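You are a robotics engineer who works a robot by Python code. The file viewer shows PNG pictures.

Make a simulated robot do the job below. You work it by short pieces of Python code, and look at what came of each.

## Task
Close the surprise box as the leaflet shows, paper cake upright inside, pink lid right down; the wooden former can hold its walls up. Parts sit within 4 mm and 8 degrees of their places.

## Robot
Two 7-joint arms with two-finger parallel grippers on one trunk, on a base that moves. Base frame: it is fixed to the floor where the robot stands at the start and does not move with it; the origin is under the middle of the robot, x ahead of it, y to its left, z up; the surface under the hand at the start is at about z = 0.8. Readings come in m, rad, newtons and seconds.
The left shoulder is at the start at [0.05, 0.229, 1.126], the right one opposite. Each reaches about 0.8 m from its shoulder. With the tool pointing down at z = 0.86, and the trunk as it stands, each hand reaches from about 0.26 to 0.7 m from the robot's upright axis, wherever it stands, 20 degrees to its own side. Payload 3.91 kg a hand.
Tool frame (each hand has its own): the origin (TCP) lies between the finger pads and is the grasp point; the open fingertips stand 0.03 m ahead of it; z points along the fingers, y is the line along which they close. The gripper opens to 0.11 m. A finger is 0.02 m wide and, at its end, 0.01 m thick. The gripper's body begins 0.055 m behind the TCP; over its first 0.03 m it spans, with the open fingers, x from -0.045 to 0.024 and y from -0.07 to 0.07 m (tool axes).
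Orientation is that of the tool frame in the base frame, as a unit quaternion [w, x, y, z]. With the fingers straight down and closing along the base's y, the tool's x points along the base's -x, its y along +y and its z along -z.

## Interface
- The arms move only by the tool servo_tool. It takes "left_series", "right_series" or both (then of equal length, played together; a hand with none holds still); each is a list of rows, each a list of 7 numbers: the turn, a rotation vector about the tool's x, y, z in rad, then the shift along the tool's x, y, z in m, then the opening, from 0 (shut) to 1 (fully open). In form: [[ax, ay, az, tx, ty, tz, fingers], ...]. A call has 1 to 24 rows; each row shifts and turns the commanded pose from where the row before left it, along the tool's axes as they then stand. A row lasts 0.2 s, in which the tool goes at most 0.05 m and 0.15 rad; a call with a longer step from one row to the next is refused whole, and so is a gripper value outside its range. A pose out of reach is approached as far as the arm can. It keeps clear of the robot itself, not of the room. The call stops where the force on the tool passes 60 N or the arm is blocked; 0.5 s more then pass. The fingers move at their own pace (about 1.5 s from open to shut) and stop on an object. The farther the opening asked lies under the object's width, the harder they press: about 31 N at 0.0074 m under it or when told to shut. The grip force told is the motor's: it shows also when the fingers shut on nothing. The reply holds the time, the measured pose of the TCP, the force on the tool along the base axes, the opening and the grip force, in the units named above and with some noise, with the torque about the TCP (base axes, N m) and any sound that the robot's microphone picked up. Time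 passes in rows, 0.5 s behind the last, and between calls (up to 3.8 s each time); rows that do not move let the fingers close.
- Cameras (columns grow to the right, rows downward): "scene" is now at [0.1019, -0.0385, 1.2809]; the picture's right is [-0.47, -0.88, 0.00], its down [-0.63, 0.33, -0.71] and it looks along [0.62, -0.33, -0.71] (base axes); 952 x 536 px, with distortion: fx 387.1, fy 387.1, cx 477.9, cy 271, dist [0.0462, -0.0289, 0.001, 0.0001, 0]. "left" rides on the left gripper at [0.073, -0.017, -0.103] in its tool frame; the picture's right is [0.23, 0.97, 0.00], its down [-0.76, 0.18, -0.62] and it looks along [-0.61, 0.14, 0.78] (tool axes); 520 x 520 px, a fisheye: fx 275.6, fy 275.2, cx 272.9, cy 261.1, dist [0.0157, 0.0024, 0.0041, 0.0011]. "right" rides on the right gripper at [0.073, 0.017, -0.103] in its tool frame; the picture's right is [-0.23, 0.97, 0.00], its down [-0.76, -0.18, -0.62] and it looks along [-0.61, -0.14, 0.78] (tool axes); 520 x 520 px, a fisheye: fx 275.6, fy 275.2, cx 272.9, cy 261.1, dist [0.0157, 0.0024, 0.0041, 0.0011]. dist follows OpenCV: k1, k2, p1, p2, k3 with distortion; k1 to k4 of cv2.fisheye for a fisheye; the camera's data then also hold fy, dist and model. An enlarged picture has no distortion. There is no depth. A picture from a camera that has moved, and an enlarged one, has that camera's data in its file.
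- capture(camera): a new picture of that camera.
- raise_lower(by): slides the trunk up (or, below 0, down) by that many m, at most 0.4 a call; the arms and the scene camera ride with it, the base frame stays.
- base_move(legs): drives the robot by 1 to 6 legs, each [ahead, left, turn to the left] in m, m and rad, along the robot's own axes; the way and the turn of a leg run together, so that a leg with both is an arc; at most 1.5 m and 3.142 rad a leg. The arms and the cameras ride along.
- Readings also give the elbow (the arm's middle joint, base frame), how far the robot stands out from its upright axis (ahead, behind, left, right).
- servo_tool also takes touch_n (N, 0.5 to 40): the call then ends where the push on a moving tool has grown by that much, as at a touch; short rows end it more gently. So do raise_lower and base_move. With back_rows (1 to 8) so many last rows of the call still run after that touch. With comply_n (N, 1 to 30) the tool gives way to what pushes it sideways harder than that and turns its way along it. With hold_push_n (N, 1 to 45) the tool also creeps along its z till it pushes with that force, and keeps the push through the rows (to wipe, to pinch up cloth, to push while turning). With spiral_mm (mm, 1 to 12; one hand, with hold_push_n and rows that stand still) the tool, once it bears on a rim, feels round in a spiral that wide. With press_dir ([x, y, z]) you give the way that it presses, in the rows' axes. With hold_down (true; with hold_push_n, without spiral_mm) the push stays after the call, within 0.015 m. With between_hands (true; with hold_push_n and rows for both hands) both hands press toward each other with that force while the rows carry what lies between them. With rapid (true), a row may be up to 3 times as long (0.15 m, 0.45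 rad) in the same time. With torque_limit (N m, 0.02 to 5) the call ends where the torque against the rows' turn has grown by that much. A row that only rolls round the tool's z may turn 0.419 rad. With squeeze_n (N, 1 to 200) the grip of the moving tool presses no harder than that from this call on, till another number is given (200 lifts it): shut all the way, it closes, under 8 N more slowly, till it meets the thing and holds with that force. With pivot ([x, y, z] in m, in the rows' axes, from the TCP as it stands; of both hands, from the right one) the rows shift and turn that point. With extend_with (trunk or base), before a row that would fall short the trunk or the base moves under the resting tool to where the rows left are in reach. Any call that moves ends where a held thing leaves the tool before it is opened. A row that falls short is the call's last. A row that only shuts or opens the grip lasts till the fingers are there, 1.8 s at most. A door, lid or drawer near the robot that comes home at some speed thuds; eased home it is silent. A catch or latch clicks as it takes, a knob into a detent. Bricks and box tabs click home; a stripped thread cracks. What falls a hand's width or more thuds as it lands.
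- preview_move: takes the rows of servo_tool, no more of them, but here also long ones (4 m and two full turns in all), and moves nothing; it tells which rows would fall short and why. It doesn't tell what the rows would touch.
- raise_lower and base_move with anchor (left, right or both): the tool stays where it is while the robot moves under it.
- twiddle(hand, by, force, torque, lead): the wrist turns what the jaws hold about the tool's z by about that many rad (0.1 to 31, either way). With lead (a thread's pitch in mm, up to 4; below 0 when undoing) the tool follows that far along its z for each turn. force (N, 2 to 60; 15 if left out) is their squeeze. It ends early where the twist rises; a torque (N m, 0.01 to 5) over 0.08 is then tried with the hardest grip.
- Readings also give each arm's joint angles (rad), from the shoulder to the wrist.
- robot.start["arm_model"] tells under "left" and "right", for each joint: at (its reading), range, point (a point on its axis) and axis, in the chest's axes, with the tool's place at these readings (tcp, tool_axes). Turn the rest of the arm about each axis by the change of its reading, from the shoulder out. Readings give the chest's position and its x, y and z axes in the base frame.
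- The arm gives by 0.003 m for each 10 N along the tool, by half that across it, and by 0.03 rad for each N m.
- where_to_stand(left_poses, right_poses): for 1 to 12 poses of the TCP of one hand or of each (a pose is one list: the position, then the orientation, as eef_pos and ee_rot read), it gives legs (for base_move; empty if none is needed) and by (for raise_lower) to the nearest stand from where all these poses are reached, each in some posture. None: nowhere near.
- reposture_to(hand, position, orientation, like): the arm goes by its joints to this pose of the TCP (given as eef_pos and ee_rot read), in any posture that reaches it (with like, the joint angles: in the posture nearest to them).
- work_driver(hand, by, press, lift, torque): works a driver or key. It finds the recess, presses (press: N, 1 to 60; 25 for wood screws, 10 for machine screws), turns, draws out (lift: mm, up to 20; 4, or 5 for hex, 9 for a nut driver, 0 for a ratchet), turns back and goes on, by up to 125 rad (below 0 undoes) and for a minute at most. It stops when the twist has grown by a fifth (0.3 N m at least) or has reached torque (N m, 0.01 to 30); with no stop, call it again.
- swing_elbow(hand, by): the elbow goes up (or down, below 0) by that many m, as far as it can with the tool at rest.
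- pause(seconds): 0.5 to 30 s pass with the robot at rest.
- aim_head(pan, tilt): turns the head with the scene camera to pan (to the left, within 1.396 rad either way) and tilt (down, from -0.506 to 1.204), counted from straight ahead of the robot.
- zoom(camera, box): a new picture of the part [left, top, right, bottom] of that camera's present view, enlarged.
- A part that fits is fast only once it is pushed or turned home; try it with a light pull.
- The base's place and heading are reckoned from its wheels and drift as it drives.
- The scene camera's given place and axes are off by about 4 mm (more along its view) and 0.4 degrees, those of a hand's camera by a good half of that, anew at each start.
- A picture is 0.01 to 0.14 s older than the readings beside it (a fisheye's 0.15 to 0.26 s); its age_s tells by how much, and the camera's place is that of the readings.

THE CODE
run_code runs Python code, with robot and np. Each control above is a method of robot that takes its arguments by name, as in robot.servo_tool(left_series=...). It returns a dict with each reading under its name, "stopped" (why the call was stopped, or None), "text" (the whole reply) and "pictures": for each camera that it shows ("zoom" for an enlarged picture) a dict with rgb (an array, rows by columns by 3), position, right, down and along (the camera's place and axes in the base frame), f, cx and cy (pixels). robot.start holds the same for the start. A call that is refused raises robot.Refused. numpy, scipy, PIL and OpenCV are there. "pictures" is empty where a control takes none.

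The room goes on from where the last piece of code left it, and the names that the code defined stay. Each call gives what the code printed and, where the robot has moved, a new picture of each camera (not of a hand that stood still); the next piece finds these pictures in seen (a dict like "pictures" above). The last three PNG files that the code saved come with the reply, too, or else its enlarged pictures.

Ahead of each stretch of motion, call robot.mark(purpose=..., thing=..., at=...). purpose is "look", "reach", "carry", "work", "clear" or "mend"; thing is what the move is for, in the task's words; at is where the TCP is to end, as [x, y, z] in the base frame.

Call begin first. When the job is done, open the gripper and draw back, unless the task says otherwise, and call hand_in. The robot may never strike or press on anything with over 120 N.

Request:
begin()

```text
The code runs in /workdir/runs/start0.
time: 0.0
left_eef_pos: [0.3523, -0.0013, 1.0751]
left_ee_rot: [0.0, 0.0, 1.0, 0.0]
left_contact_force: [1.8, -0.3, -0.1]
left_ft_torque: [-0.02, -0.01, -0.01]
left_width: 0.1098
left_finger_force: 0.0
left_joint angles: [1.707, 0.246, -1.258, 1.827, -1.347, 1.868, -1.504]
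left_elbow: [0.3547, 0.2856, 1.1739]
right_eef_pos: [0.3381, -0.3406, 1.0789]
right_ee_rot: [-0.001, -0.001, 1.0, 0.0]
right_contact_force: [0.2, -0.7, 0.5]
right_ft_torque: [0.01, -0.01, 0.01]
right_width: 0.1098
right_finger_force: 0.1
right_joint angles: [-0.133, 2.012, 0.407, 2.089, -1.066, 1.562, -2.505]
right_elbow: [0.0883, -0.5043, 1.2612]
trunk travel left (down, up): [-0.346, 0.157]
robot x, y, heading: [-0.0007, 0.0023, 0.0]
stands out: [0.413, 0.295, 0.344, 0.579]
chest position: [-0.0006, -0.0003, 1.1265]
chest axes: [[1.0, 0.0, 0.0], [0.0, 1.0, 0.0], [0.0, 0.0, 1.0]]
head pan, tilt: [-0.489, 0.785]
at 0 s; pictures: scene, right, left
```

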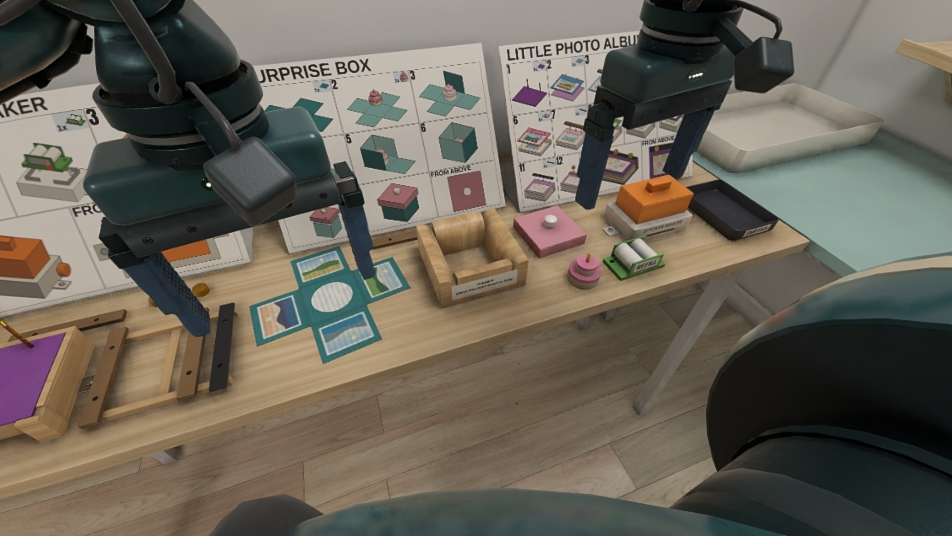

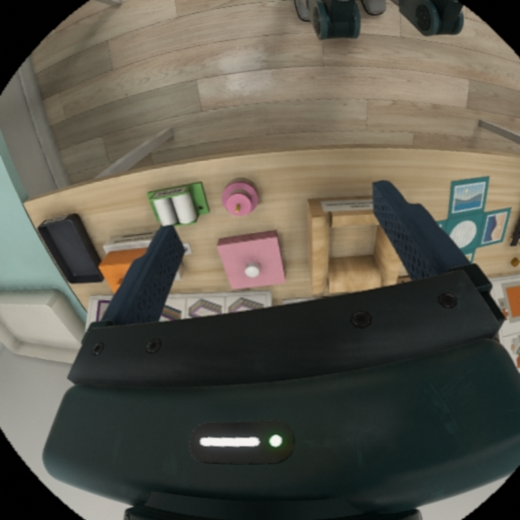

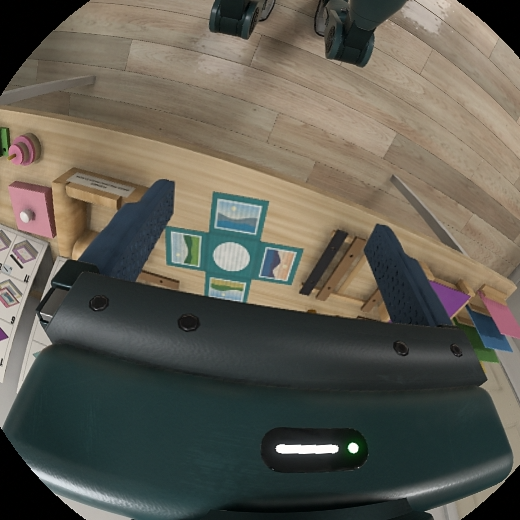

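```python
from PIL import Image
import json
print(robot.start.keys())
def sv(r,name,key='zoom'):
    p=r['pictures'][key]; Image.fromarray(p['rgb']).save(name); return p
z1=sv(robot.zoom(camera='scene',box=[250,30,520,260]),'z1.png')
z2=sv(robot.zoom(camera='scene',box=[400,190,620,320]),'z2.png')
z3=sv(robot.zoom(camera='scene',box=[240,230,430,370]),'z3.png')
print({k:(v if k!='rgb' else v.shape) for k,v in z1.items()})
print({k:(v if k!='rgb' else v.shape) for k,v in robot.start['pictures']['scene'].items()})
print(robot.start['arm_model'])
```

```text
dict_keys(['stopped', 'text', 'time', 'left_eef_pos', 'left_ee_rot', 'left_contact_force', 'left_ft_torque', 'left_width', 'left_finger_force', 'left_joint angles', 'left_elbow', 'right_eef_pos', 'right_ee_rot', 'right_contact_force', 'right_ft_torque', 'right_width', 'right_finger_force', 'right_joint angles', 'right_elbow', 'trunk travel left (down, up)', 'robot x, y, heading', 'stands out', 'chest position', 'chest axes', 'head pan, tilt', 'pictures', 'arm_model'])
{'position': array([ 0.1019, -0.0385,  1.2809]), 'right': array([-0.4688, -0.8833,  0.    ]), 'down': array([-0.6251,  0.3317, -0.7066]), 'along': array([ 0.6241, -0.3312, -0.7076]), 'f': 914.4, 'cx': 692.1, 'cy': 562.6, 'age_s': 0.034, 'rgb': (537, 952, 3)}
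{'position': array([ 0.1019, -0.0385,  1.2809]), 'right': array([-0.4688, -0.8833,  0.    ]), 'down': array([-0.6251,  0.3317, -0.7066]), 'along': array([ 0.6241, -0.3312, -0.7076]), 'f': 387.1, 'cx': 477.9, 'cy': 271.0, 'fy': 387.1, 'dist': array([ 0.0462, -0.0289,  0.001 ,  0.0001,  0.    ]), 'model': 'radial', 'age_s': 0.034, 'rgb': (536, 952, 3)}
{'left': {'at': [1.70641, 0.24609, -1.25768, 1.82788, -1.34705, 1.86733, -1.50535], 'range': [[-1.15192, 2.96706], [-0.40143, 2.56563], [-2.56563, 2.56563], [0.03491, 2.51327], [-2.86234, 2.86234], [-2.00713, 2.00713], [-3.00197, 3.00197]], 'point': [[0.05, 0.1646, 0.0], [0.05, 0.229, 0.0], [0.1394, 0.2517, 0.0122], [0.3517, 0.2861, 0.0474], [0.3652, 0.1945, 0.0796], [0.3524, -0.0002, 0.1392], [0.3524, -0.0002, 0.0842]], 'axis': [[0.0, -1.0, 0.0], [-0.1351, 0.0, 0.9908], [-0.961, -0.2436, -0.1311], [0.2029, -0.2987, -0.9325], [0.0626, 0.9543, -0.2921], [0.9979, -0.0654, 0.0002], [-0.0002, 0.0, 1.0]], 'slides': [False, False, False, False, False, False, False], 'tcp': [0.3525, -0.0002, -0.0508], 'tool_axes': [[-1.0, -0.0001, -0.0002], [-0.0001, 1.0, 0.0], [0.0002, 0.0, -1.0]]}, 'right': {'at': [-0.13282, 2.01289, 0.40631, 2.08968, -1.06622, 1.56224, -2.5042], 'range': [[-1.15192, 2.96706], [-0.40143, 2.56563], [-2.56563, 2.56563], [0.03491, 2.51327], [-2.86234, 2.86234], [-2.00713, 2.00713], [-3.00197, 3.00197]], 'point': [[0.05, -0.1646, 0.0], [0.05, -0.229, 0.0], [0.0553, -0.3131, 0.0394], [0.0867, -0.5058, 0.1361], [0.1744, -0.4627, 0.145], [0.3383, -0.3413, 0.1432], [0.3383, -0.3413, 0.0882]], 'axis': [[0.0, -1.0, 0.0], [-0.9912, 0.0, 0.1325], [0.0567, -0.9038, 0.4241], [-0.2817, 0.393, 0.8753], [0.8036, 0.595, -0.0085], [-0.5951, 0.8037, -0.0001], [0.0001, 0.0, -1.0]], 'slides': [False, False, False, False, False, False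, False], 'tcp': [0.3383, -0.3413, -0.0468], 'tool_axes': [[-1.0, 0.0, -0.0001], [0.0, 1.0, 0.0], [0.0001, 0.0, -1.0]]}}
at 0 s; pictures: z1.png, z2.png, z3.png
```

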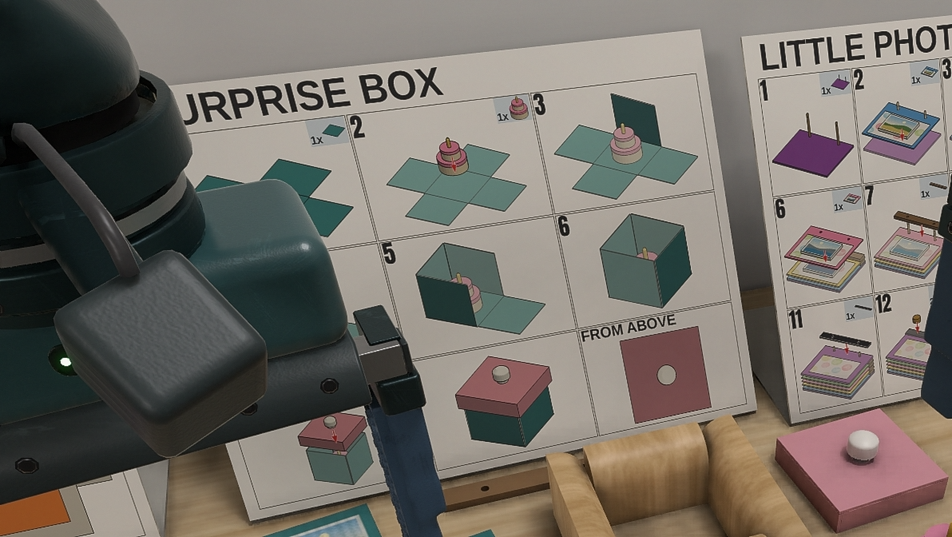

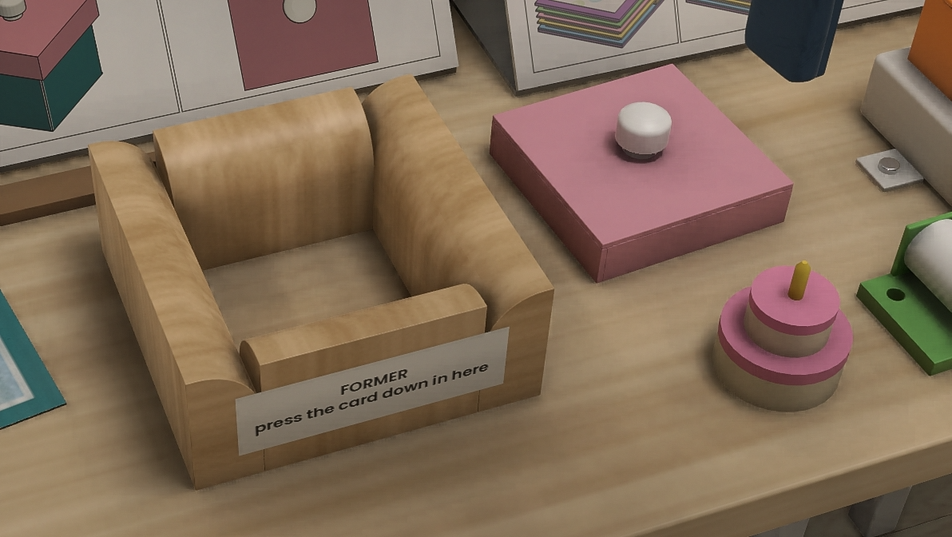

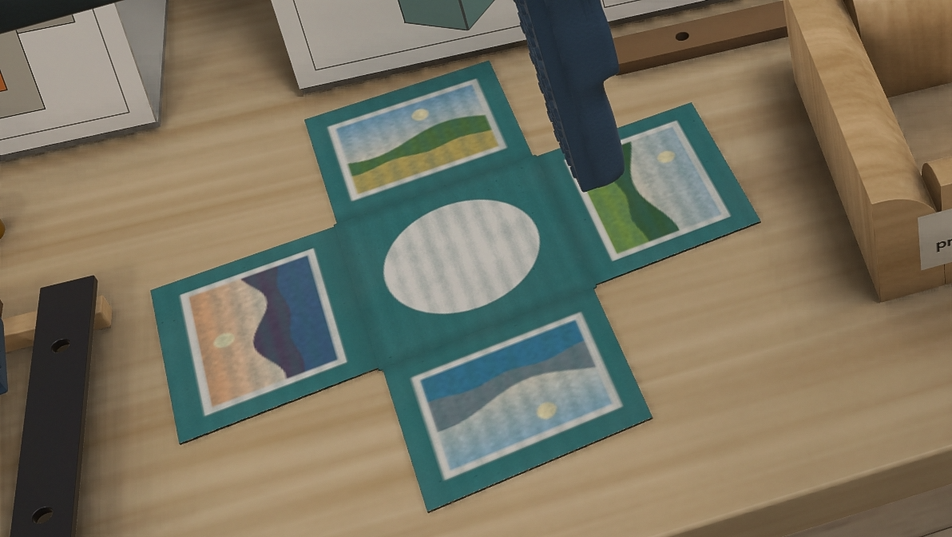

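```python
import cv2
from scipy.spatial.transform import Rotation as Rot
np.set_printoptions(precision=4,suppress=True)
def ray(p,u,v):
    m=p.get('model')
    fx=p['f'];fy=p.get('fy',fx)
    K=np.array([[fx,0,p['cx']],[0,fy,p['cy']],[0,0,1.]])
    pt=np.array([[[u,v]]],float)
    if m is None: x,y=(u-p['cx'])/fx,(v-p['cy'])/fy
    elif m=='radial': x,y=cv2.undistortPoints(pt,K,np.array(p['dist']))[0,0]
    else: x,y=cv2.fisheye.undistortPoints(pt,K,np.array(p['dist']))[0,0]
    d=x*np.array(p['right'])+y*np.array(p['down'])+np.array(p['along'])
    return np.array(p['position']),d/np.linalg.norm(d)
def onz(p,u,v,z):
    o,d=ray(p,u,v); return o+d*(z-o[2])/d[2]
def proj(p,X):
    X=np.atleast_2d(X)-np.array(p['position'])
    c=np.stack([X@p['right'],X@p['down'],X@p['along']],1)
    fx=p['f'];fy=p.get('fy',fx)
    K=np.array([[fx,0,p['cx']],[0,fy,p['cy']],[0,0,1.]])
    m=p.get('model')
    if m is None: return np.stack([fx*c[:,0]/c[:,2]+p['cx'],fy*c[:,1]/c[:,2]+p['cy']],1)
    if m=='radial': return cv2.projectPoints(c,np.zeros(3),np.zeros(3),K,np.array(p['dist']))[0][:,0]
    return cv2.fisheye.projectPoints(c[:,None,:],np.zeros(3),np.zeros(3),K,np.array(p['dist']))[0][:,0]
def tri(*obs):
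    A=np.zeros((3,3));b=np.zeros(3);rs=[]
    for p,u,v in obs:
        o,d=ray(p,u,v);M=np.eye(3)-np.outer(d,d);A+=M;b+=M@o;rs.append((o,M))
    X=np.linalg.solve(A,b)
    return X,[round(float(np.linalg.norm(M@(X-o))),4) for o,M in rs]
zl1=sv(robot.zoom(camera='left',box=[155,170,315,330]),'zl1.png')
zr1=sv(robot.zoom(camera='right',box=[195,165,325,295]),'zr1.png')
zr2=sv(robot.zoom(camera='right',box=[295,180,425,310]),'zr2.png')
for p in (zl1,zr1,zr2): print({k:(v if k!='rgb' else v.shape) for k,v in p.items()})
for uv in [(305,120),(489,61),(535,156),(691,102),(760,222),(596,287),(652,418),(428,512),(382,369),(180,443),(151,291),(334,226)]:
    print(uv,onz(z3,*uv,0.8))
```

```text
{'position': array([ 0.2803, -0.0182,  1.1776]), 'right': array([-0.2287,  0.9735, -0.001 ]), 'down': array([0.7616, 0.1795, 0.6227]), 'along': array([ 0.6064,  0.1416, -0.7825]), 'f': 815.9, 'cx': 387.4, 'cy': 298.1, 'age_s': 0.215, 'rgb': (520, 520, 3)}
{'position': array([ 0.2647, -0.3245,  1.1827]), 'right': array([0.2281, 0.9736, 0.0006]), 'down': array([ 0.7605, -0.1785,  0.6243]), 'along': array([ 0.608 , -0.1419, -0.7812]), 'f': 1037.0, 'cx': 313.2, 'cy': 387.5, 'age_s': 0.249, 'rgb': (520, 520, 3)}
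{'position': array([ 0.2647, -0.3245,  1.1827]), 'right': array([0.2281, 0.9736, 0.0006]), 'down': array([ 0.7605, -0.1785,  0.6243]), 'along': array([ 0.608 , -0.1419, -0.7812]), 'f': 943.1, 'cx': -76.0, 'cy': 324.9, 'age_s': 0.249, 'rgb': (520, 520, 3)}
(305, 120) [0.7046 0.0203 0.8   ]
(489, 61) [ 0.706  -0.0661  0.8   ]
(535, 156) [ 0.6305 -0.0685  0.8   ]
(691, 102) [ 0.6318 -0.1434  0.8   ]
(760, 222) [ 0.5439 -0.1446  0.8   ]
(596, 287) [ 0.5414 -0.0705  0.8   ]
(652, 418) [ 0.4665 -0.0704  0.8   ]
(428, 512) [0.465  0.0157 0.8   ]
(382, 369) [0.5399 0.0175 0.8   ]
(180, 443) [0.5402 0.0929 0.8   ]
(151, 291) [0.6267 0.0948 0.8   ]
(334, 226) [0.6288 0.0204 0.8   ]
at 0 s; pictures: zl1.png, zr1.png, zr2.png
```

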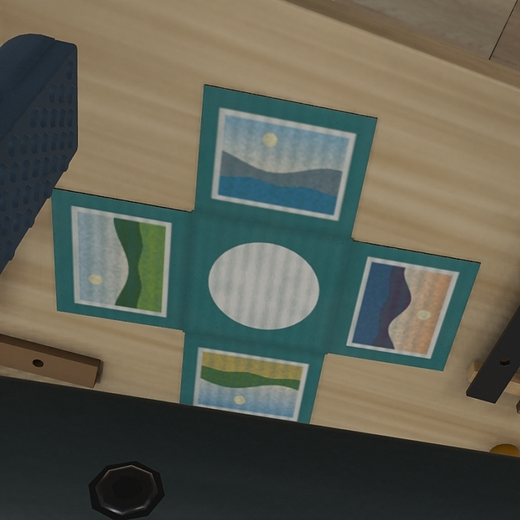

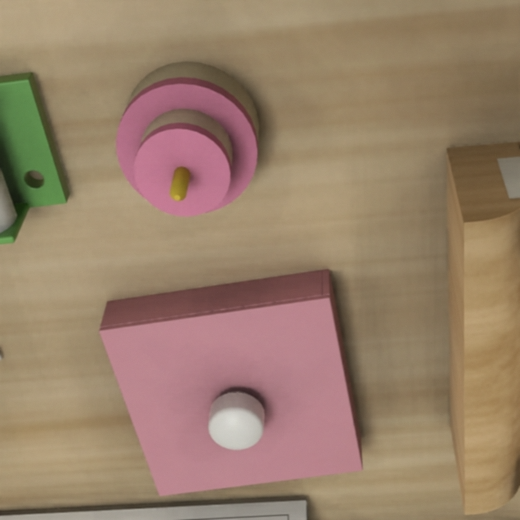

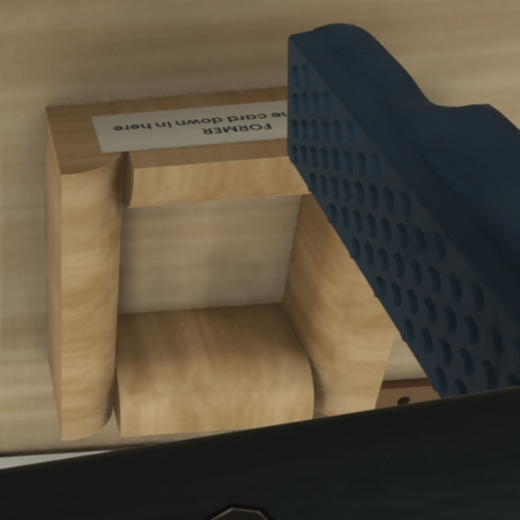

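```python
print('card')
for a,b in [((652,418),(204,85)),((428,512),(378,117)),((382,369),(352,240)),((180,443),(480,262)),((151,291),(444,371)),((334,226),(326,353)),((596,287),(192,211)),((691,102),(57,311)),((535,156),(183,330)),((760,222),(52,189))]:
    print(tri((z3,*a),(zl1,*b)))
print('lid')
for a,b in [((599,281),(329,270)),((602,245),(331,295)),((793,185),(101,329)),((784,221),(108,301)),((674,65),(160,494)),((493,117),(362,470))]:
    print(tri((z2,*a),(zr1,*b)))
print('knob',tri((z2,643,116),(zr1,236,426)))
print('candle',tri((z2,803,264),(zr1,178,195)),tri((z2,796,295),(zr1,182,175)))
print('former')
for a,b in [((541,394),(47,106)),((553,289),(62,174)),((413,75),(62,440)),((205,268),(283,303)),((373,231),(117,315))]:
    print(tri((z2,*a),(zr2,*b)))
z4=sv(robot.zoom(camera='scene',box=[405,200,540,315]),'z4.png')
z5=sv(robot.zoom(camera='scene',box=[500,200,620,295]),'z5.png')
z6=sv(robot.zoom(camera='scene',box=[295,160,500,255]),'z6.png')
```

```text
card
(array([ 0.4612, -0.0685,  0.8062]), [0.0016, 0.0016])
(array([0.4535, 0.0157, 0.8153]), [0.0017, 0.0017])
(array([0.5286, 0.018 , 0.8124]), [0.002, 0.002])
(array([0.5182, 0.0872, 0.8245]), [0.001, 0.001])
(array([0.5927, 0.0874, 0.8319]), [0.0014, 0.0014])
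(array([0.6031, 0.0189, 0.8235]), [0.0013, 0.0013])
(array([ 0.535 , -0.0684,  0.806 ]), [0.0018, 0.0018])
(array([ 0.6294, -0.1418,  0.8004]), [0.0018, 0.0018])
(array([ 0.6169, -0.0661,  0.8112]), [0.002, 0.002])
(array([ 0.543 , -0.1432,  0.7995]), [0.0017, 0.0017])
lid
(array([ 0.4951, -0.3713,  0.8092]), [0.0001, 0.0001])
(array([ 0.4949, -0.3704,  0.8299]), [0.0007, 0.0007])
(array([ 0.4896, -0.4679,  0.8289]), [0.0003, 0.0003])
(array([ 0.4898, -0.4683,  0.8077]), [0.0004, 0.0004])
(array([ 0.586, -0.474,  0.83 ]), [0.0004, 0.0004])
(array([ 0.5948, -0.378 ,  0.8275]), [0.0002, 0.0002])
knob (array([ 0.541 , -0.4222,  0.8471]), [0.0017, 0.0017])
candle (array([ 0.4209, -0.4083,  0.8631]), [0.0004, 0.0004]) (array([ 0.4213, -0.4091,  0.8463]), [0.0, 0.0])
former
(array([ 0.4515, -0.3137,  0.8082]), [0.0002, 0.0002])
(array([ 0.4524, -0.3139,  0.8653]), [0.0004, 0.0004])
(array([ 0.5947, -0.334 ,  0.8662]), [0.0002, 0.0002])
(array([ 0.5698, -0.2195,  0.8229]), [0.001, 0.001])
(array([ 0.5641, -0.2972,  0.8162]), [0.0012, 0.0012])
at 0 s; pictures: z4.png, z5.png, z6.png
```

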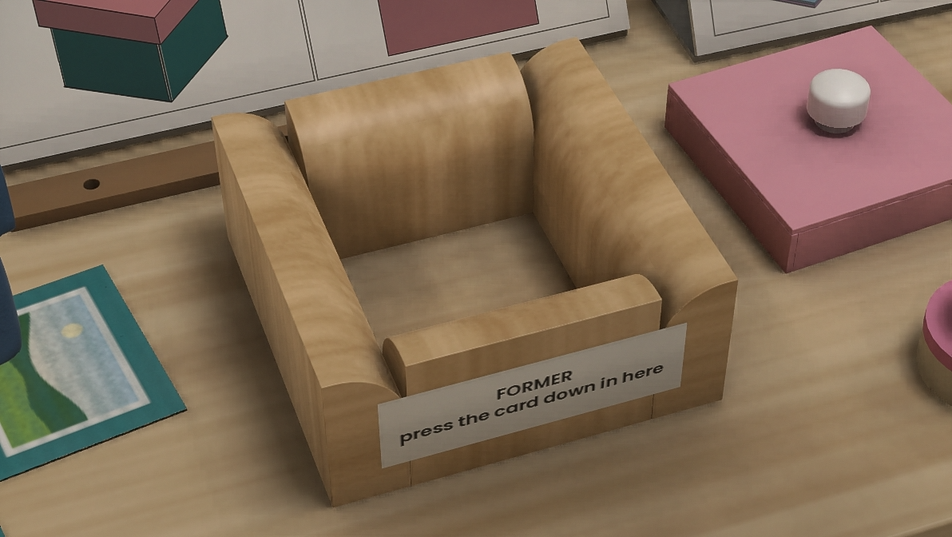

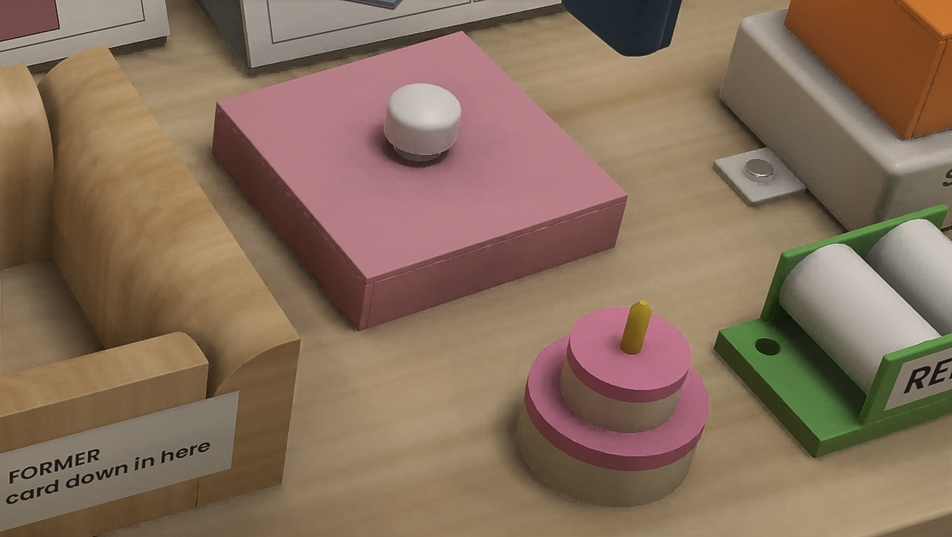

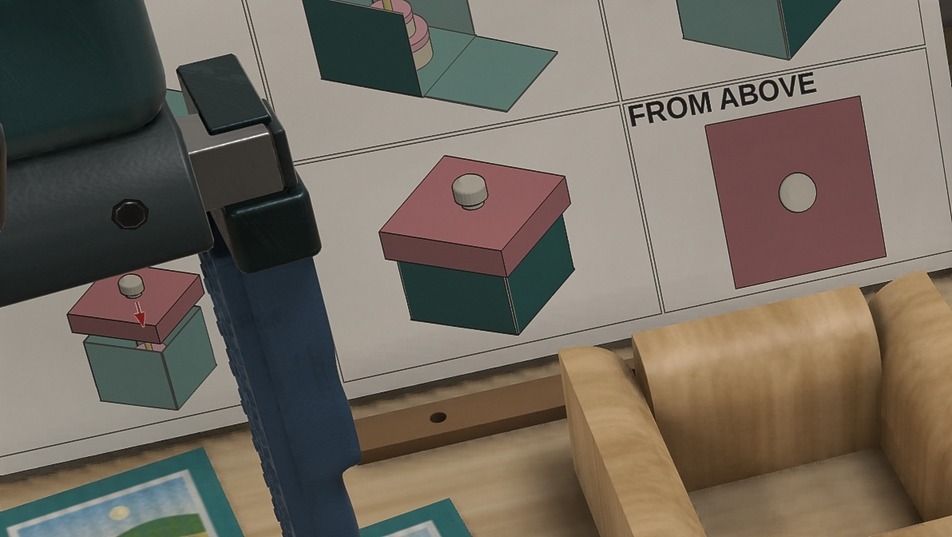

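```python
sc0=robot.start['pictures']['scene']
z7=robot.zoom(camera='scene',box=[270,290,428,379])['pictures']['zoom']
print(z7['f'])
Image.fromarray(z7['rgb']).crop((250,100,750,480)).resize((1500,1140),Image.BICUBIC).save('z7.png')
z8=sv(robot.zoom(camera='scene',box=[560,100,720,220]),'z8.png')
z9=sv(robot.zoom(camera='scene',box=[150,250,650,480]),'z9.png')
```

```text
2340.5
at 0 s; pictures: z7.png, z8.png, z9.png
```

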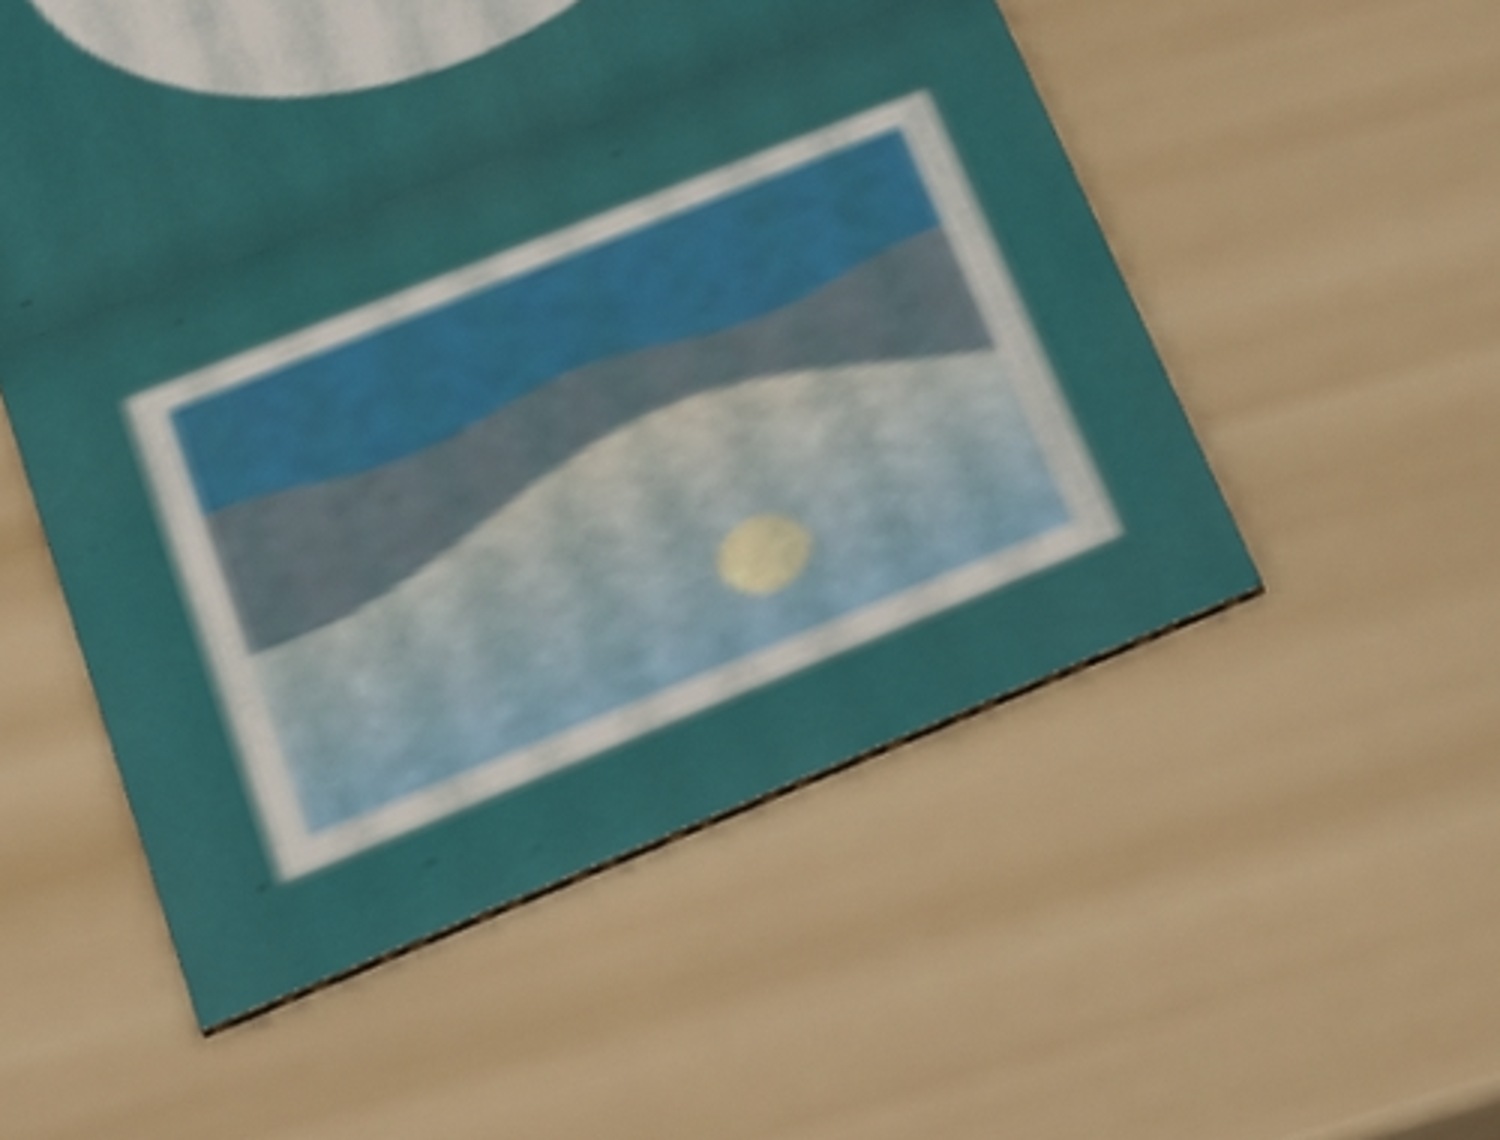

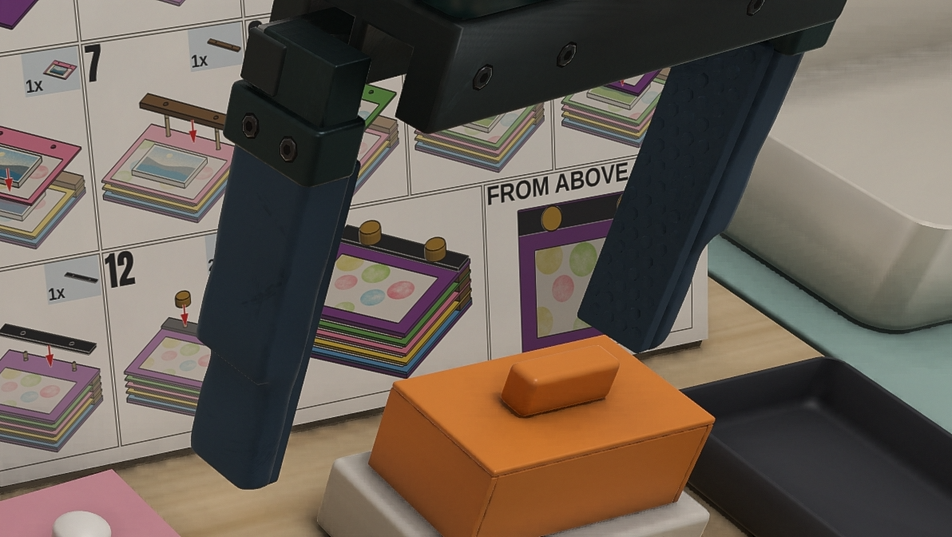

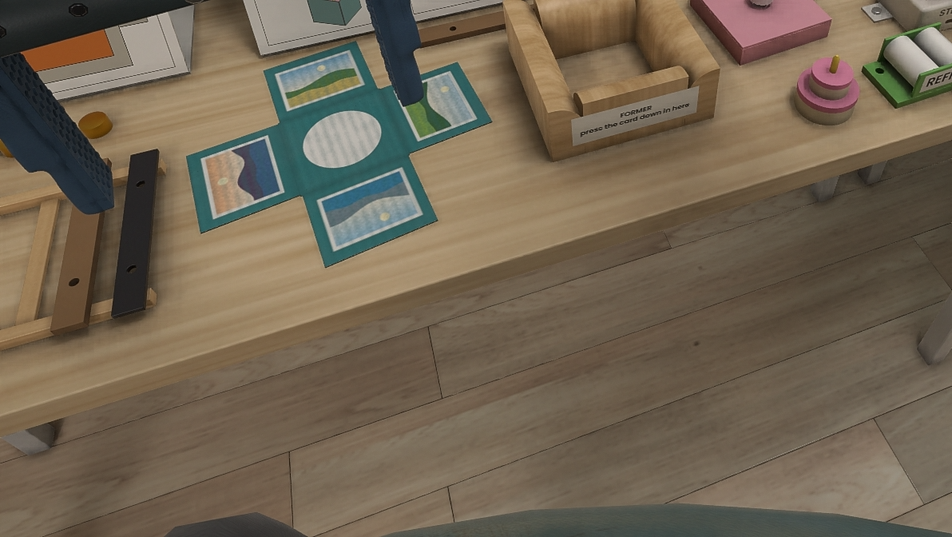

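```python
for zt in (0.8,0.807):
    print('zt',zt)
    for uv in [(0,417),(330,301),(600,212),(950,113)]: print('edge',onz(z9,*uv,zt))
    for uv in [(270,0),(519,88)]: print('edgeL',onz(zl1,*uv,zt))
    for uv in [(204,85),(378,117),(352,240),(480,262),(444,371),(326,353),(183,330),(57,311),(52,189),(192,211)]: print('cardL',onz(zl1,*uv,zt))
    for uv in [(332,505),(722,399),(412,486),(652,418),(340,259),(534,212)]: print('formerbot',onz(z4,*uv,zt))
    for uv in [(320,388),(737,281),(579,39),(213,118),(406,366),(661,300),(286,102),(512,53)]: print('formertop',onz(z4,*uv,zt+0.058))
zr3=sv(robot.zoom(camera='right',box=[420,165,519,275]),'zr3.png')
zl2=sv(robot.zoom(camera='left',box=[0,120,150,270]),'zl2.png')
```

```text
zt 0.8
edge [0.4519 0.2212 0.8   ]
edge [0.4359 0.0187 0.8   ]
edge [ 0.4146 -0.1848  0.8   ]
edge [ 0.3647 -0.505   0.8   ]
edgeL [ 0.4153 -0.0422  0.8   ]
edgeL [0.4298 0.0829 0.8   ]
cardL [ 0.4637 -0.0678  0.8   ]
cardL [0.4607 0.0189 0.8   ]
cardL [0.537  0.0213 0.8   ]
cardL [0.5351 0.0956 0.8   ]
cardL [0.6224 0.0988 0.8   ]
cardL [0.6244 0.0228 0.8   ]
cardL [ 0.6258 -0.0657  0.8   ]
cardL [ 0.628  -0.1403  0.8   ]
cardL [ 0.5415 -0.1415  0.8   ]
cardL [ 0.5383 -0.0675  0.8   ]
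formerbot [ 0.4789 -0.1729  0.8   ]
formerbot [ 0.4579 -0.318   0.8   ]
formerbot [ 0.4736 -0.2008  0.8   ]
formerbot [ 0.4619 -0.2908  0.8   ]
formerbot [ 0.591  -0.2266  0.8   ]
formerbot [ 0.5798 -0.3071  0.8   ]
formertop [ 0.4794 -0.1731  0.858 ]
formertop [ 0.4586 -0.3186  0.858 ]
formertop [ 0.6043 -0.3399  0.858 ]
formertop [ 0.6253 -0.194   0.858 ]
formertop [ 0.4753 -0.2017  0.858 ]
formertop [ 0.4628 -0.2909  0.858 ]
formertop [ 0.6214 -0.222   0.858 ]
formertop [ 0.6086 -0.3122  0.858 ]
zt 0.807
edge [0.4468 0.2174 0.807 ]
edge [0.4311 0.0179 0.807 ]
edge [ 0.4101 -0.1827  0.807 ]
edge [ 0.3608 -0.4982  0.807 ]
edgeL [ 0.4128 -0.0417  0.807 ]
edgeL [0.427 0.081 0.807]
cardL [ 0.4603 -0.0669  0.807 ]
cardL [0.4574 0.0182 0.807 ]
cardL [0.5322 0.0206 0.807 ]
cardL [0.5304 0.0935 0.807 ]
cardL [0.6161 0.0966 0.807 ]
cardL [0.618 0.022 0.807]
cardL [ 0.6194 -0.0648  0.807 ]
cardL [ 0.6215 -0.1381  0.807 ]
cardL [ 0.5366 -0.1392  0.807 ]
cardL [ 0.5335 -0.0665  0.807 ]
formerbot [ 0.4734 -0.1709  0.807 ]
formerbot [ 0.4527 -0.314   0.807 ]
formerbot [ 0.4682 -0.1985  0.807 ]
formerbot [ 0.4566 -0.2871  0.807 ]
formerbot [ 0.5838 -0.2239  0.807 ]
formerbot [ 0.5728 -0.3032  0.807 ]
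formertop [ 0.4732 -0.1709  0.865 ]
formertop [ 0.4527 -0.314   0.865 ]
formertop [ 0.596  -0.3349  0.865 ]
formertop [ 0.6166 -0.1915  0.865 ]
formertop [ 0.4691 -0.199   0.865 ]
formertop [ 0.4568 -0.2867  0.865 ]
formertop [ 0.6128 -0.219   0.865 ]
formertop [ 0.6002 -0.3077  0.865 ]
at 0 s; pictures: zr3.png, zl2.png
```

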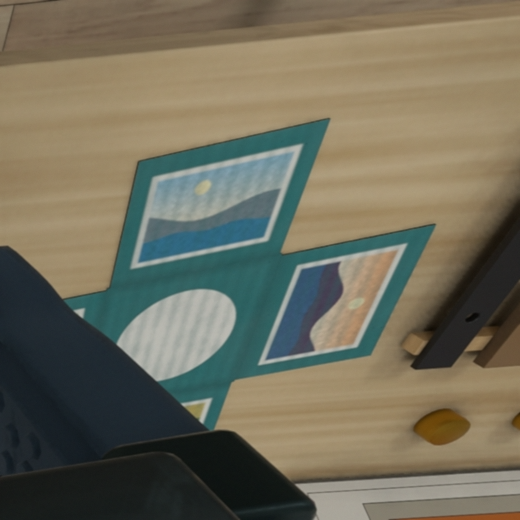

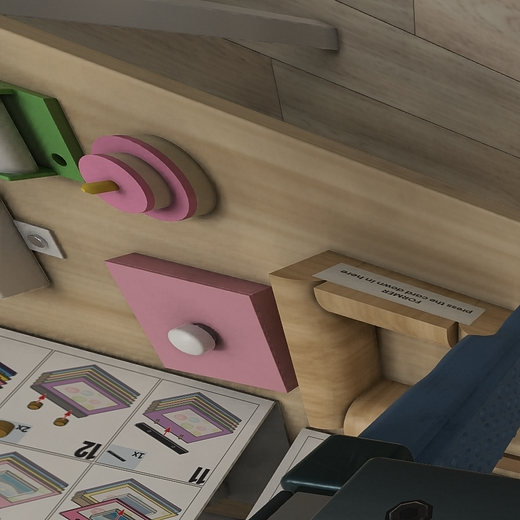

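```python
for a,b,c in [((652,418),(204,85),(138,160)),((428,512),(378,117),(330,118)),((382,369),(352,240),(282,253)),((180,443),(480,262),(436,224)),((151,291),(444,371),(370,355)),((334,226),(326,353),(232,380))]:
    print('card',tri((zl1,*b),(zr3,*c)),tri((z3,*a),(zr3,*c)))
for a,b in [((272,286),(329,270)),((249,293),(331,295)),((105,261),(101,329)),((287,393),(362,470))]:
    print('lid',tri((zl2,*a),(zr1,*b)))
print('candle',tri((zl2,82,189),(zr1,178,196)))
for a,b in [((328,250),(47,106)),((270,273),(62,174))]:
    print('former',tri((zl2,*a),(zr2,*b)))
for uv in [(0,66),(519,16)]: print('edgeR',onz(zr3,*uv,0.803))
for uv in [(0,30),(519,232)]: print('edgeL',onz(zl2,*uv,0.803))
z10=sv(robot.zoom(camera='scene',box=[250,300,480,430]),'z10.png')
zl3=sv(robot.zoom(camera='left',box=[130,110,330,240]),'zl3.png')
```

```text
card (array([ 0.4634, -0.0677,  0.8009]), [0.0001, 0.0001]) (array([ 0.4619, -0.0702,  0.8052]), [0.0006, 0.0006])
card (array([0.4616, 0.0189, 0.8006]), [0.001, 0.001]) (array([0.4605, 0.015 , 0.8056]), [0.0003, 0.0003])
card (array([0.5364, 0.0212, 0.8013]), [0.0002, 0.0002]) (array([0.5332, 0.0166, 0.8068]), [0.0004, 0.0004])
card (array([0.5359, 0.0955, 0.8008]), [0.0011, 0.0011]) (array([0.5343, 0.0912, 0.8057]), [0.0005, 0.0005])
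card (array([0.6245, 0.0993, 0.7987]), [0.0007, 0.0007]) (array([0.6202, 0.0932, 0.8052]), [0.0006, 0.0006])
card (array([0.6253, 0.0229, 0.7997]), [0.0004, 0.0004]) (array([0.6229, 0.0197, 0.8042]), [0.0009, 0.0009])
lid (array([ 0.4994, -0.3723,  0.8013]), [0.0004, 0.0004])
lid (array([ 0.4968, -0.3712,  0.8246]), [0.0006, 0.0006])
lid (array([ 0.493 , -0.47  ,  0.8241]), [0.0005, 0.0005])
lid (array([ 0.598 , -0.3786,  0.8238]), [0.0, 0.0])
candle (array([ 0.4222, -0.4092,  0.8608]), [0.0003, 0.0003])
former (array([ 0.454 , -0.3136,  0.8031]), [0.0002, 0.0002])
former (array([ 0.4544, -0.3139,  0.8607]), [0.0002, 0.0002])
edgeR [ 0.3999 -0.1425  0.803 ]
edgeR [0.4312 0.0824 0.803 ]
edgeL [ 0.3558 -0.4721  0.803 ]
edgeL [ 0.4041 -0.1605  0.803 ]
at 0 s; pictures: z10.png, zl3.png
```

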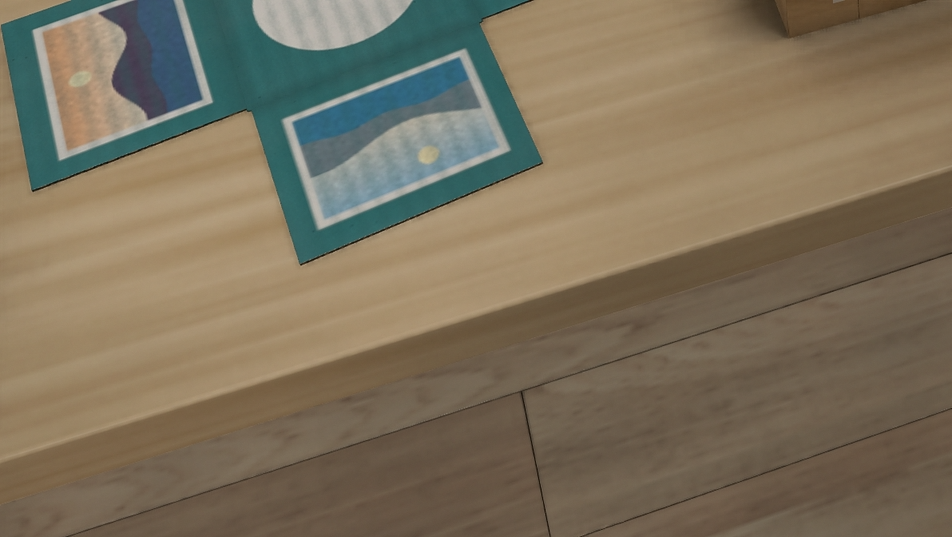

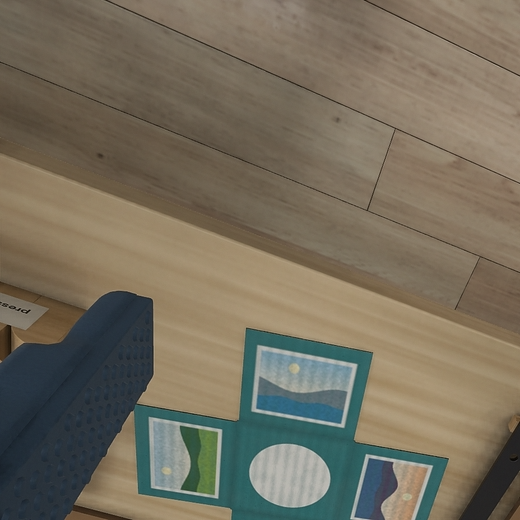

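```python
for uv in [(0,463),(951,167)]: print('edge',onz(z10,*uv,0.805))
for uv in [(0,153),(519,347)]: print('edgeL',onz(zl3,*uv,0.8005))
print('rack',onz(zl1,470,375,0.81),onz(zl1,467,399,0.82),onz(z9,155,297,0.81),onz(z9,146,308,0.825))
print('leaflet bottom',onz(z1,250,521,0.805),onz(z1,757,413,0.805),onz(z1,791,426,0.805))
def q2R(q): return Rot.from_quat([q[1],q[2],q[3],q[0]]).as_matrix()
def R2q(R):
    q=Rot.from_matrix(R).as_quat(); return [float(q[3]),float(q[0]),float(q[1]),float(q[2])]
def Rz(d): return Rot.from_euler('z',d,degrees=True).as_matrix()
def Ry(d): return Rot.from_euler('y',d,degrees=True).as_matrix()
RD=np.diag([-1.,1,-1])
def Rdown(yaw): return Rz(yaw)@RD
def Rhor(yaw,up=1,pitch=0):
    z=np.array([1.,0,0]);y=np.array([0,0,up*1.]);x=np.cross(y,z)
    return Rz(yaw)@Ry(pitch)@np.stack([x,y,z],1)
AM=robot.start['arm_model']
def fk(h,q,chest=np.array([0,0,1.1265])):
    m=AM[h];R=np.eye(3);t=np.zeros(3);pts=[]
    for i in range(7):
        p=np.array(m['point'][i]);a=np.array(m['axis'][i]);a=a/np.linalg.norm(a)
        pts.append(R@p+t+chest)
        Ri=Rot.from_rotvec(a*(q[i]-m['at'][i])).as_matrix()
        t=t+R@(p-Ri@p);R=R@Ri
    return R@np.array(m['tcp'])+t+chest,R@np.array(m['tool_axes']).T,pts
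from scipy.optimize import least_squares
def ik(h,p,R,q0,w=0.02):
    lo,hi=np.array(AM[h]['range']).T
    def f(q):
        a,b,_=fk(h,q); return np.r_[(a-p)*10,Rot.from_matrix(b@R.T).as_rotvec()*2,w*(q-q0)]
    s=least_squares(f,np.clip(q0,lo+.021,hi-.021),bounds=(lo+.02,hi-.02));return s.x,np.linalg.norm(s.fun[:6])
last=robot.start
def pose(h,r=None):
    r=r or last; return np.array(r[h+'_eef_pos']),q2R(r[h+'_ee_rot'])
def rows_from(p0,R0,path):
    rows=[]
    for p,R,g in path:
        rows.append([*map(float,Rot.from_matrix(R0.T@R).as_rotvec()),*map(float,R0.T@(p-p0)),float(g)]);p0,R0=p,R
    return rows
for h in ('left','right'):
  for up in (1,-1):
    th=-20 if h=='left' else 10
    Ra=Rhor(1.7+th,up);Rb=Rhor(-8.1+th,up)
    pa=np.array([0.385,-0.028,0.802]);pb=np.array([0.42,-0.24,0.862])
    path=[(pa-0.05*Ra[:,2],Ra,.3),(pa,Ra,0),(pa+[0,0,.1],Ra,0),(pb+[0,0,.04],Rb,0),(pb,Rb,0),(pb-0.05*Rb[:,2],Rb,.3)]
    print(h,up,robot.preview_move(**{h+'_series':rows_from(*pose(h),path)})['text'])
```

```text
edge [0.4339 0.112  0.805 ]
edge [ 0.393  -0.1978  0.805 ]
edgeL [ 0.3907 -0.2113  0.8005]
edgeL [0.4344 0.1145 0.8005]
rack [0.6129 0.1123 0.81  ] [0.6241 0.1129 0.82  ] [0.4893 0.1245 0.81  ] [0.4709 0.1253 0.825 ]
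leaflet bottom [0.7214 0.0184 0.805 ] [ 0.6591 -0.3988  0.805 ] [ 0.629 -0.415  0.805]
left 1 left hand would fall short: row 1, 2, 3, 4, 5, 6 (row 1: joint 2, 3, 6 at its end (1 is at the shoulder); short by 0.048 m and 0.401 rad; another posture of the arm reaches the last pose; with extend_with the robot looks for a place from which the rows are in reach)
left -1 every row is in reach
right 1 right hand would fall short: row 1, 2, 3, 4, 5, 6 (row 1: joint 4 at its end (1 is at the shoulder); short by 0.272 m and 1.309 rad; another posture of the arm reaches the last pose; with extend_with the robot looks for a place from which the rows are in reach)
right -1 right hand would fall short: row 1, 2, 3, 4, 5, 6 (row 1: joint 4 at its end (1 is at the shoulder); short by 0.309 m and 1.676 rad; another posture of the arm reaches the last pose; with extend_with the robot looks for a place from which the rows are in reach)
at 0 s; pictures: scene
```

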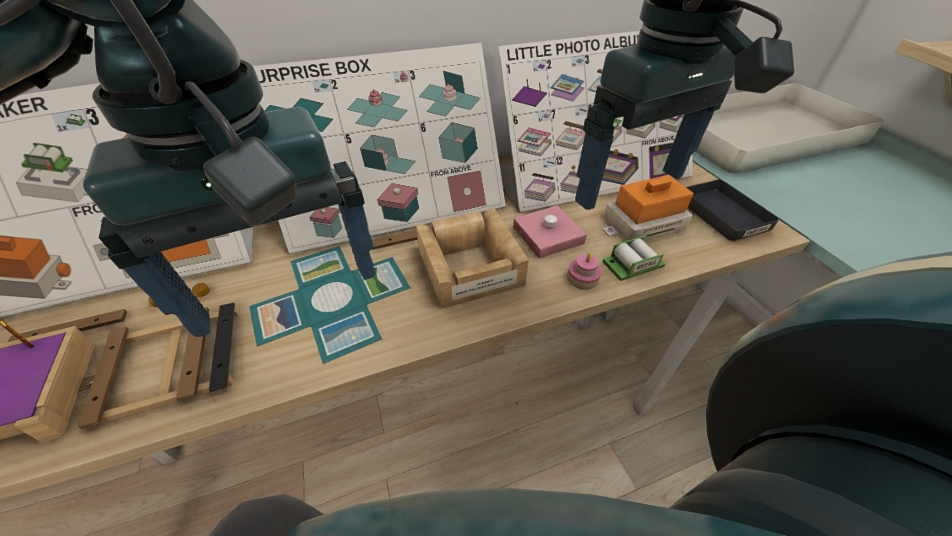

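```python
from scipy.spatial.transform import Slerp
from scipy.interpolate import PchipInterpolator
def bez(P,t):
    P=[np.array(p,float) for p in P]
    while len(P)>1: P=[(1-t)*a+t*b for a,b in zip(P[:-1],P[1:])]
    return P[0]
def ease(n,k=2.5):
    i=np.arange(n)+.5; w=np.minimum(1,np.minimum(i,n-i)/k+.1); return np.cumsum(w)/w.sum()
def curve(p0,R0,g0,ctrl,R1,g1,n=None,vs=0.04,ws=0.13,rs=(0,1)):
    P=[p0]+list(ctrl); ts=np.linspace(0,1,200); C=np.array([bez(P,t) for t in ts])
    L=np.r_[0,np.cumsum(np.linalg.norm(np.diff(C,axis=0),axis=1))]
    rv=Rot.from_matrix(R0.T@R1).as_rotvec(); A=np.linalg.norm(rv)/(rs[1]-rs[0])
    if n is None:
        n=2
        while np.diff(np.r_[0,ease(n)]).max()*max(L[-1]/vs,A/ws)>1: n+=1
    out=[]
    for s in ease(n):
        t=np.interp(s*L[-1],L,ts) if L[-1]>1e-9 else s
        a=np.clip((s-rs[0])/(rs[1]-rs[0]),0,1)
        out.append((bez(P,t),R0@Rot.from_rotvec(rv*a).as_matrix(),g0+(g1-g0)*min(1,s*1.3)))
    return out
def show(r,hs=('left','right')):
    global last
    last=r
    print('stopped',r['stopped'],'t',r.get('time'),'chest',r.get('chest position'))
    for h in hs:
        p,R=pose(h,r)
        print(h,p,'z',R[:,2],'y',R[:,1],'F',r[h+'_contact_force'],'T',r[h+'_ft_torque'],'w',r[h+'_width'],r[h+'_finger_force'],'q',r[h+'_joint angles'])
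    for k in r:
        if k not in robot.start: print(k,':',r[k])
RLa=Rhor(1.7-15,-1)
pLa=np.array([0.374,-0.023,0.801])
pLpre=pLa-0.05*RLa[:,2]
pl,Rl=pose('left');pr,Rr=pose('right')
pathL=curve(pl,Rl,1,[[0.32,0.0,0.95],pLpre],RLa,0.3,n=20)
pRs=np.array([0.555,-0.023,0.842])
pathR=curve(pr,Rr,1,[[0.47,-0.26,1.06],[0.555,-0.023,1.03],pRs],Rdown(0),0.25,n=20)
rl=rows_from(pl,Rl,pathL);rr=rows_from(pr,Rr,pathR)
print(np.linalg.norm(np.array(rl)[:,:3],axis=1).max())
print(robot.preview_move(left_series=rl,right_series=rr)['text'])
for h,path in (('left',pathL),('right',pathR)):
    q=np.array(last[h+'_joint angles'])
    for p,R,g in path[1::2]:
        q,e=ik(h,p,R,q);pts=fk(h,q)[2];print(h,p,q.round(2),round(e,3),'elb',pts[3].round(2),'wr',pts[5].round(2))
c=robot.capture(camera='right');print(c.keys(),c['text'])
```

```text
0.10922095576902166
left hand would fall short: row 12, 13, 14, 15, 16, 17, 18, 19, 20 (row 12: joint 4, 5 at its end (1 is at the shoulder); short by 0.013 m and 0.087 rad; no clear posture reaches the last pose from here; it does with the base -0.071 m ahead and 0.071 to the left and the trunk moved by -0.15; it does with the tool turned by [0.0, 0.0, -0.524] rad about the base axes; with extend_with the robot looks for a place from which the rows are in reach)
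right hand would fall short: row 11, 12, 13, 14, 15, 16, 17, 18, 19 (row 11: joint 1, 2 at its end (1 is at the shoulder); short by 0.026 m and 0.0 rad; another posture of the arm reaches the last pose; with extend_with the robot looks for a place from which the rows are in reach)
left [ 0.3486 -0.0012  1.0602] [ 1.67  0.29 -1.26  1.93 -1.42  1.79 -1.42] 0.0 elb [0.35 0.3  1.16] wr [0.34 0.01 1.25]
left [ 0.3421 -0.0012  1.0301] [ 1.59  0.38 -1.28  2.13 -1.62  1.65 -1.23] 0.0 elb [0.35 0.33 1.14] wr [0.31 0.04 1.21]
left [ 0.3366 -0.0016  0.9999] [ 1.49  0.44 -1.33  2.3  -1.9   1.55 -1.03] 0.0 elb [0.34 0.34 1.11] wr [0.27 0.06 1.17]
left [ 0.3323 -0.0024  0.9695] [ 1.36  0.48 -1.42  2.43 -2.26  1.51 -0.83] 0.0 elb [0.33 0.35 1.07] wr [0.24 0.07 1.12]
left [ 0.3289 -0.0034  0.9389] [ 1.21  0.5  -1.55  2.49 -2.69  1.51 -0.67] 0.007 elb [0.31 0.36 1.03] wr [0.22 0.08 1.07]
left [ 0.3266 -0.0047  0.9083] [ 2.27 -0.37 -2.49  2.48 -2.84  1.29  0.99] 0.057 elb [0.28 0.11 1.3 ] wr [0.19 0.07 1.01]
left [ 0.3251 -0.0063  0.8777] [ 1.94 -0.38 -2.54  2.38 -2.84  1.66  0.98] 0.116 elb [0.32 0.1  1.21] wr [0.17 0.06 0.96]
left [ 0.3246 -0.0082  0.847 ] [ 1.68 -0.38 -2.55  2.23 -2.84  1.91  0.99] 0.262 elb [0.33 0.1  1.14] wr [0.15 0.04 0.91]
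left [ 0.3249 -0.0103  0.8163] [ 1.53 -0.38 -2.55  2.07 -2.84  1.99  1.05] 0.462 elb [0.33 0.1  1.1 ] wr [0.15 0.01 0.88]
left [ 0.3253 -0.0115  0.801 ] [ 1.47 -0.38 -2.55  1.98 -2.84  1.99  1.09] 0.587 elb [0.33 0.1  1.08] wr [ 0.15 -0.01  0.86]
right [ 0.3608 -0.3249  1.0754] [-0.26  2.11  0.47  2.04 -1.03  1.47 -2.51] 0.0 elb [ 0.11 -0.49  1.28] wr [ 0.36 -0.32  1.27]
right [ 0.4014 -0.2876  1.0675] [-0.45  2.29  0.57  1.93 -0.97  1.36 -2.49] 0.0 elb [ 0.16 -0.45  1.31] wr [ 0.4  -0.29  1.26]
right [ 0.4365 -0.2455  1.0574] [-0.6   2.45  0.65  1.82 -0.91  1.28 -2.46] 0.0 elb [ 0.2  -0.42  1.32] wr [ 0.44 -0.25  1.25]
right [ 0.4671 -0.2009  1.0439] [-0.78  2.55  0.81  1.7  -0.95  1.29 -2.38] 0.0 elb [ 0.25 -0.39  1.31] wr [ 0.47 -0.2   1.23]
right [ 0.4939 -0.1555  1.0257] [-1.13  2.55  1.23  1.6  -1.21  1.47 -2.22] 0.042 elb [ 0.29 -0.39  1.23] wr [ 0.49 -0.16  1.22]
right [ 0.5168 -0.1112  1.0009] [-1.13  2.55  1.18  1.65 -1.23  1.28 -2.18] 0.413 elb [ 0.29 -0.39  1.23] wr [ 0.48 -0.16  1.19]
right [ 0.5354 -0.0712  0.9671] [-1.13  2.55  1.1   1.71 -1.25  1.07 -2.15] 0.776 elb [ 0.3  -0.39  1.23] wr [ 0.47 -0.15  1.16]
right [ 0.5483 -0.0405  0.9227] [-1.13  2.55  1.    1.77 -1.28  0.88 -2.12] 1.114 elb [ 0.3  -0.39  1.23] wr [ 0.46 -0.16  1.13]
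right [ 0.5543 -0.0248  0.8698] [-1.13  2.55  0.9   1.81 -1.33  0.72 -2.09] 1.404 elb [ 0.3  -0.39  1.23] wr [ 0.45 -0.17  1.1 ]
right [ 0.555 -0.023  0.842] [-1.13  2.55  0.84  1.83 -1.35  0.66 -2.08] 1.527 elb [ 0.3  -0.39  1.23] wr [ 0.45 -0.18  1.08]
dict_keys(['stopped', 'text', 'taken', 'pictures']) taken
at 0 s; pictures: scene
```

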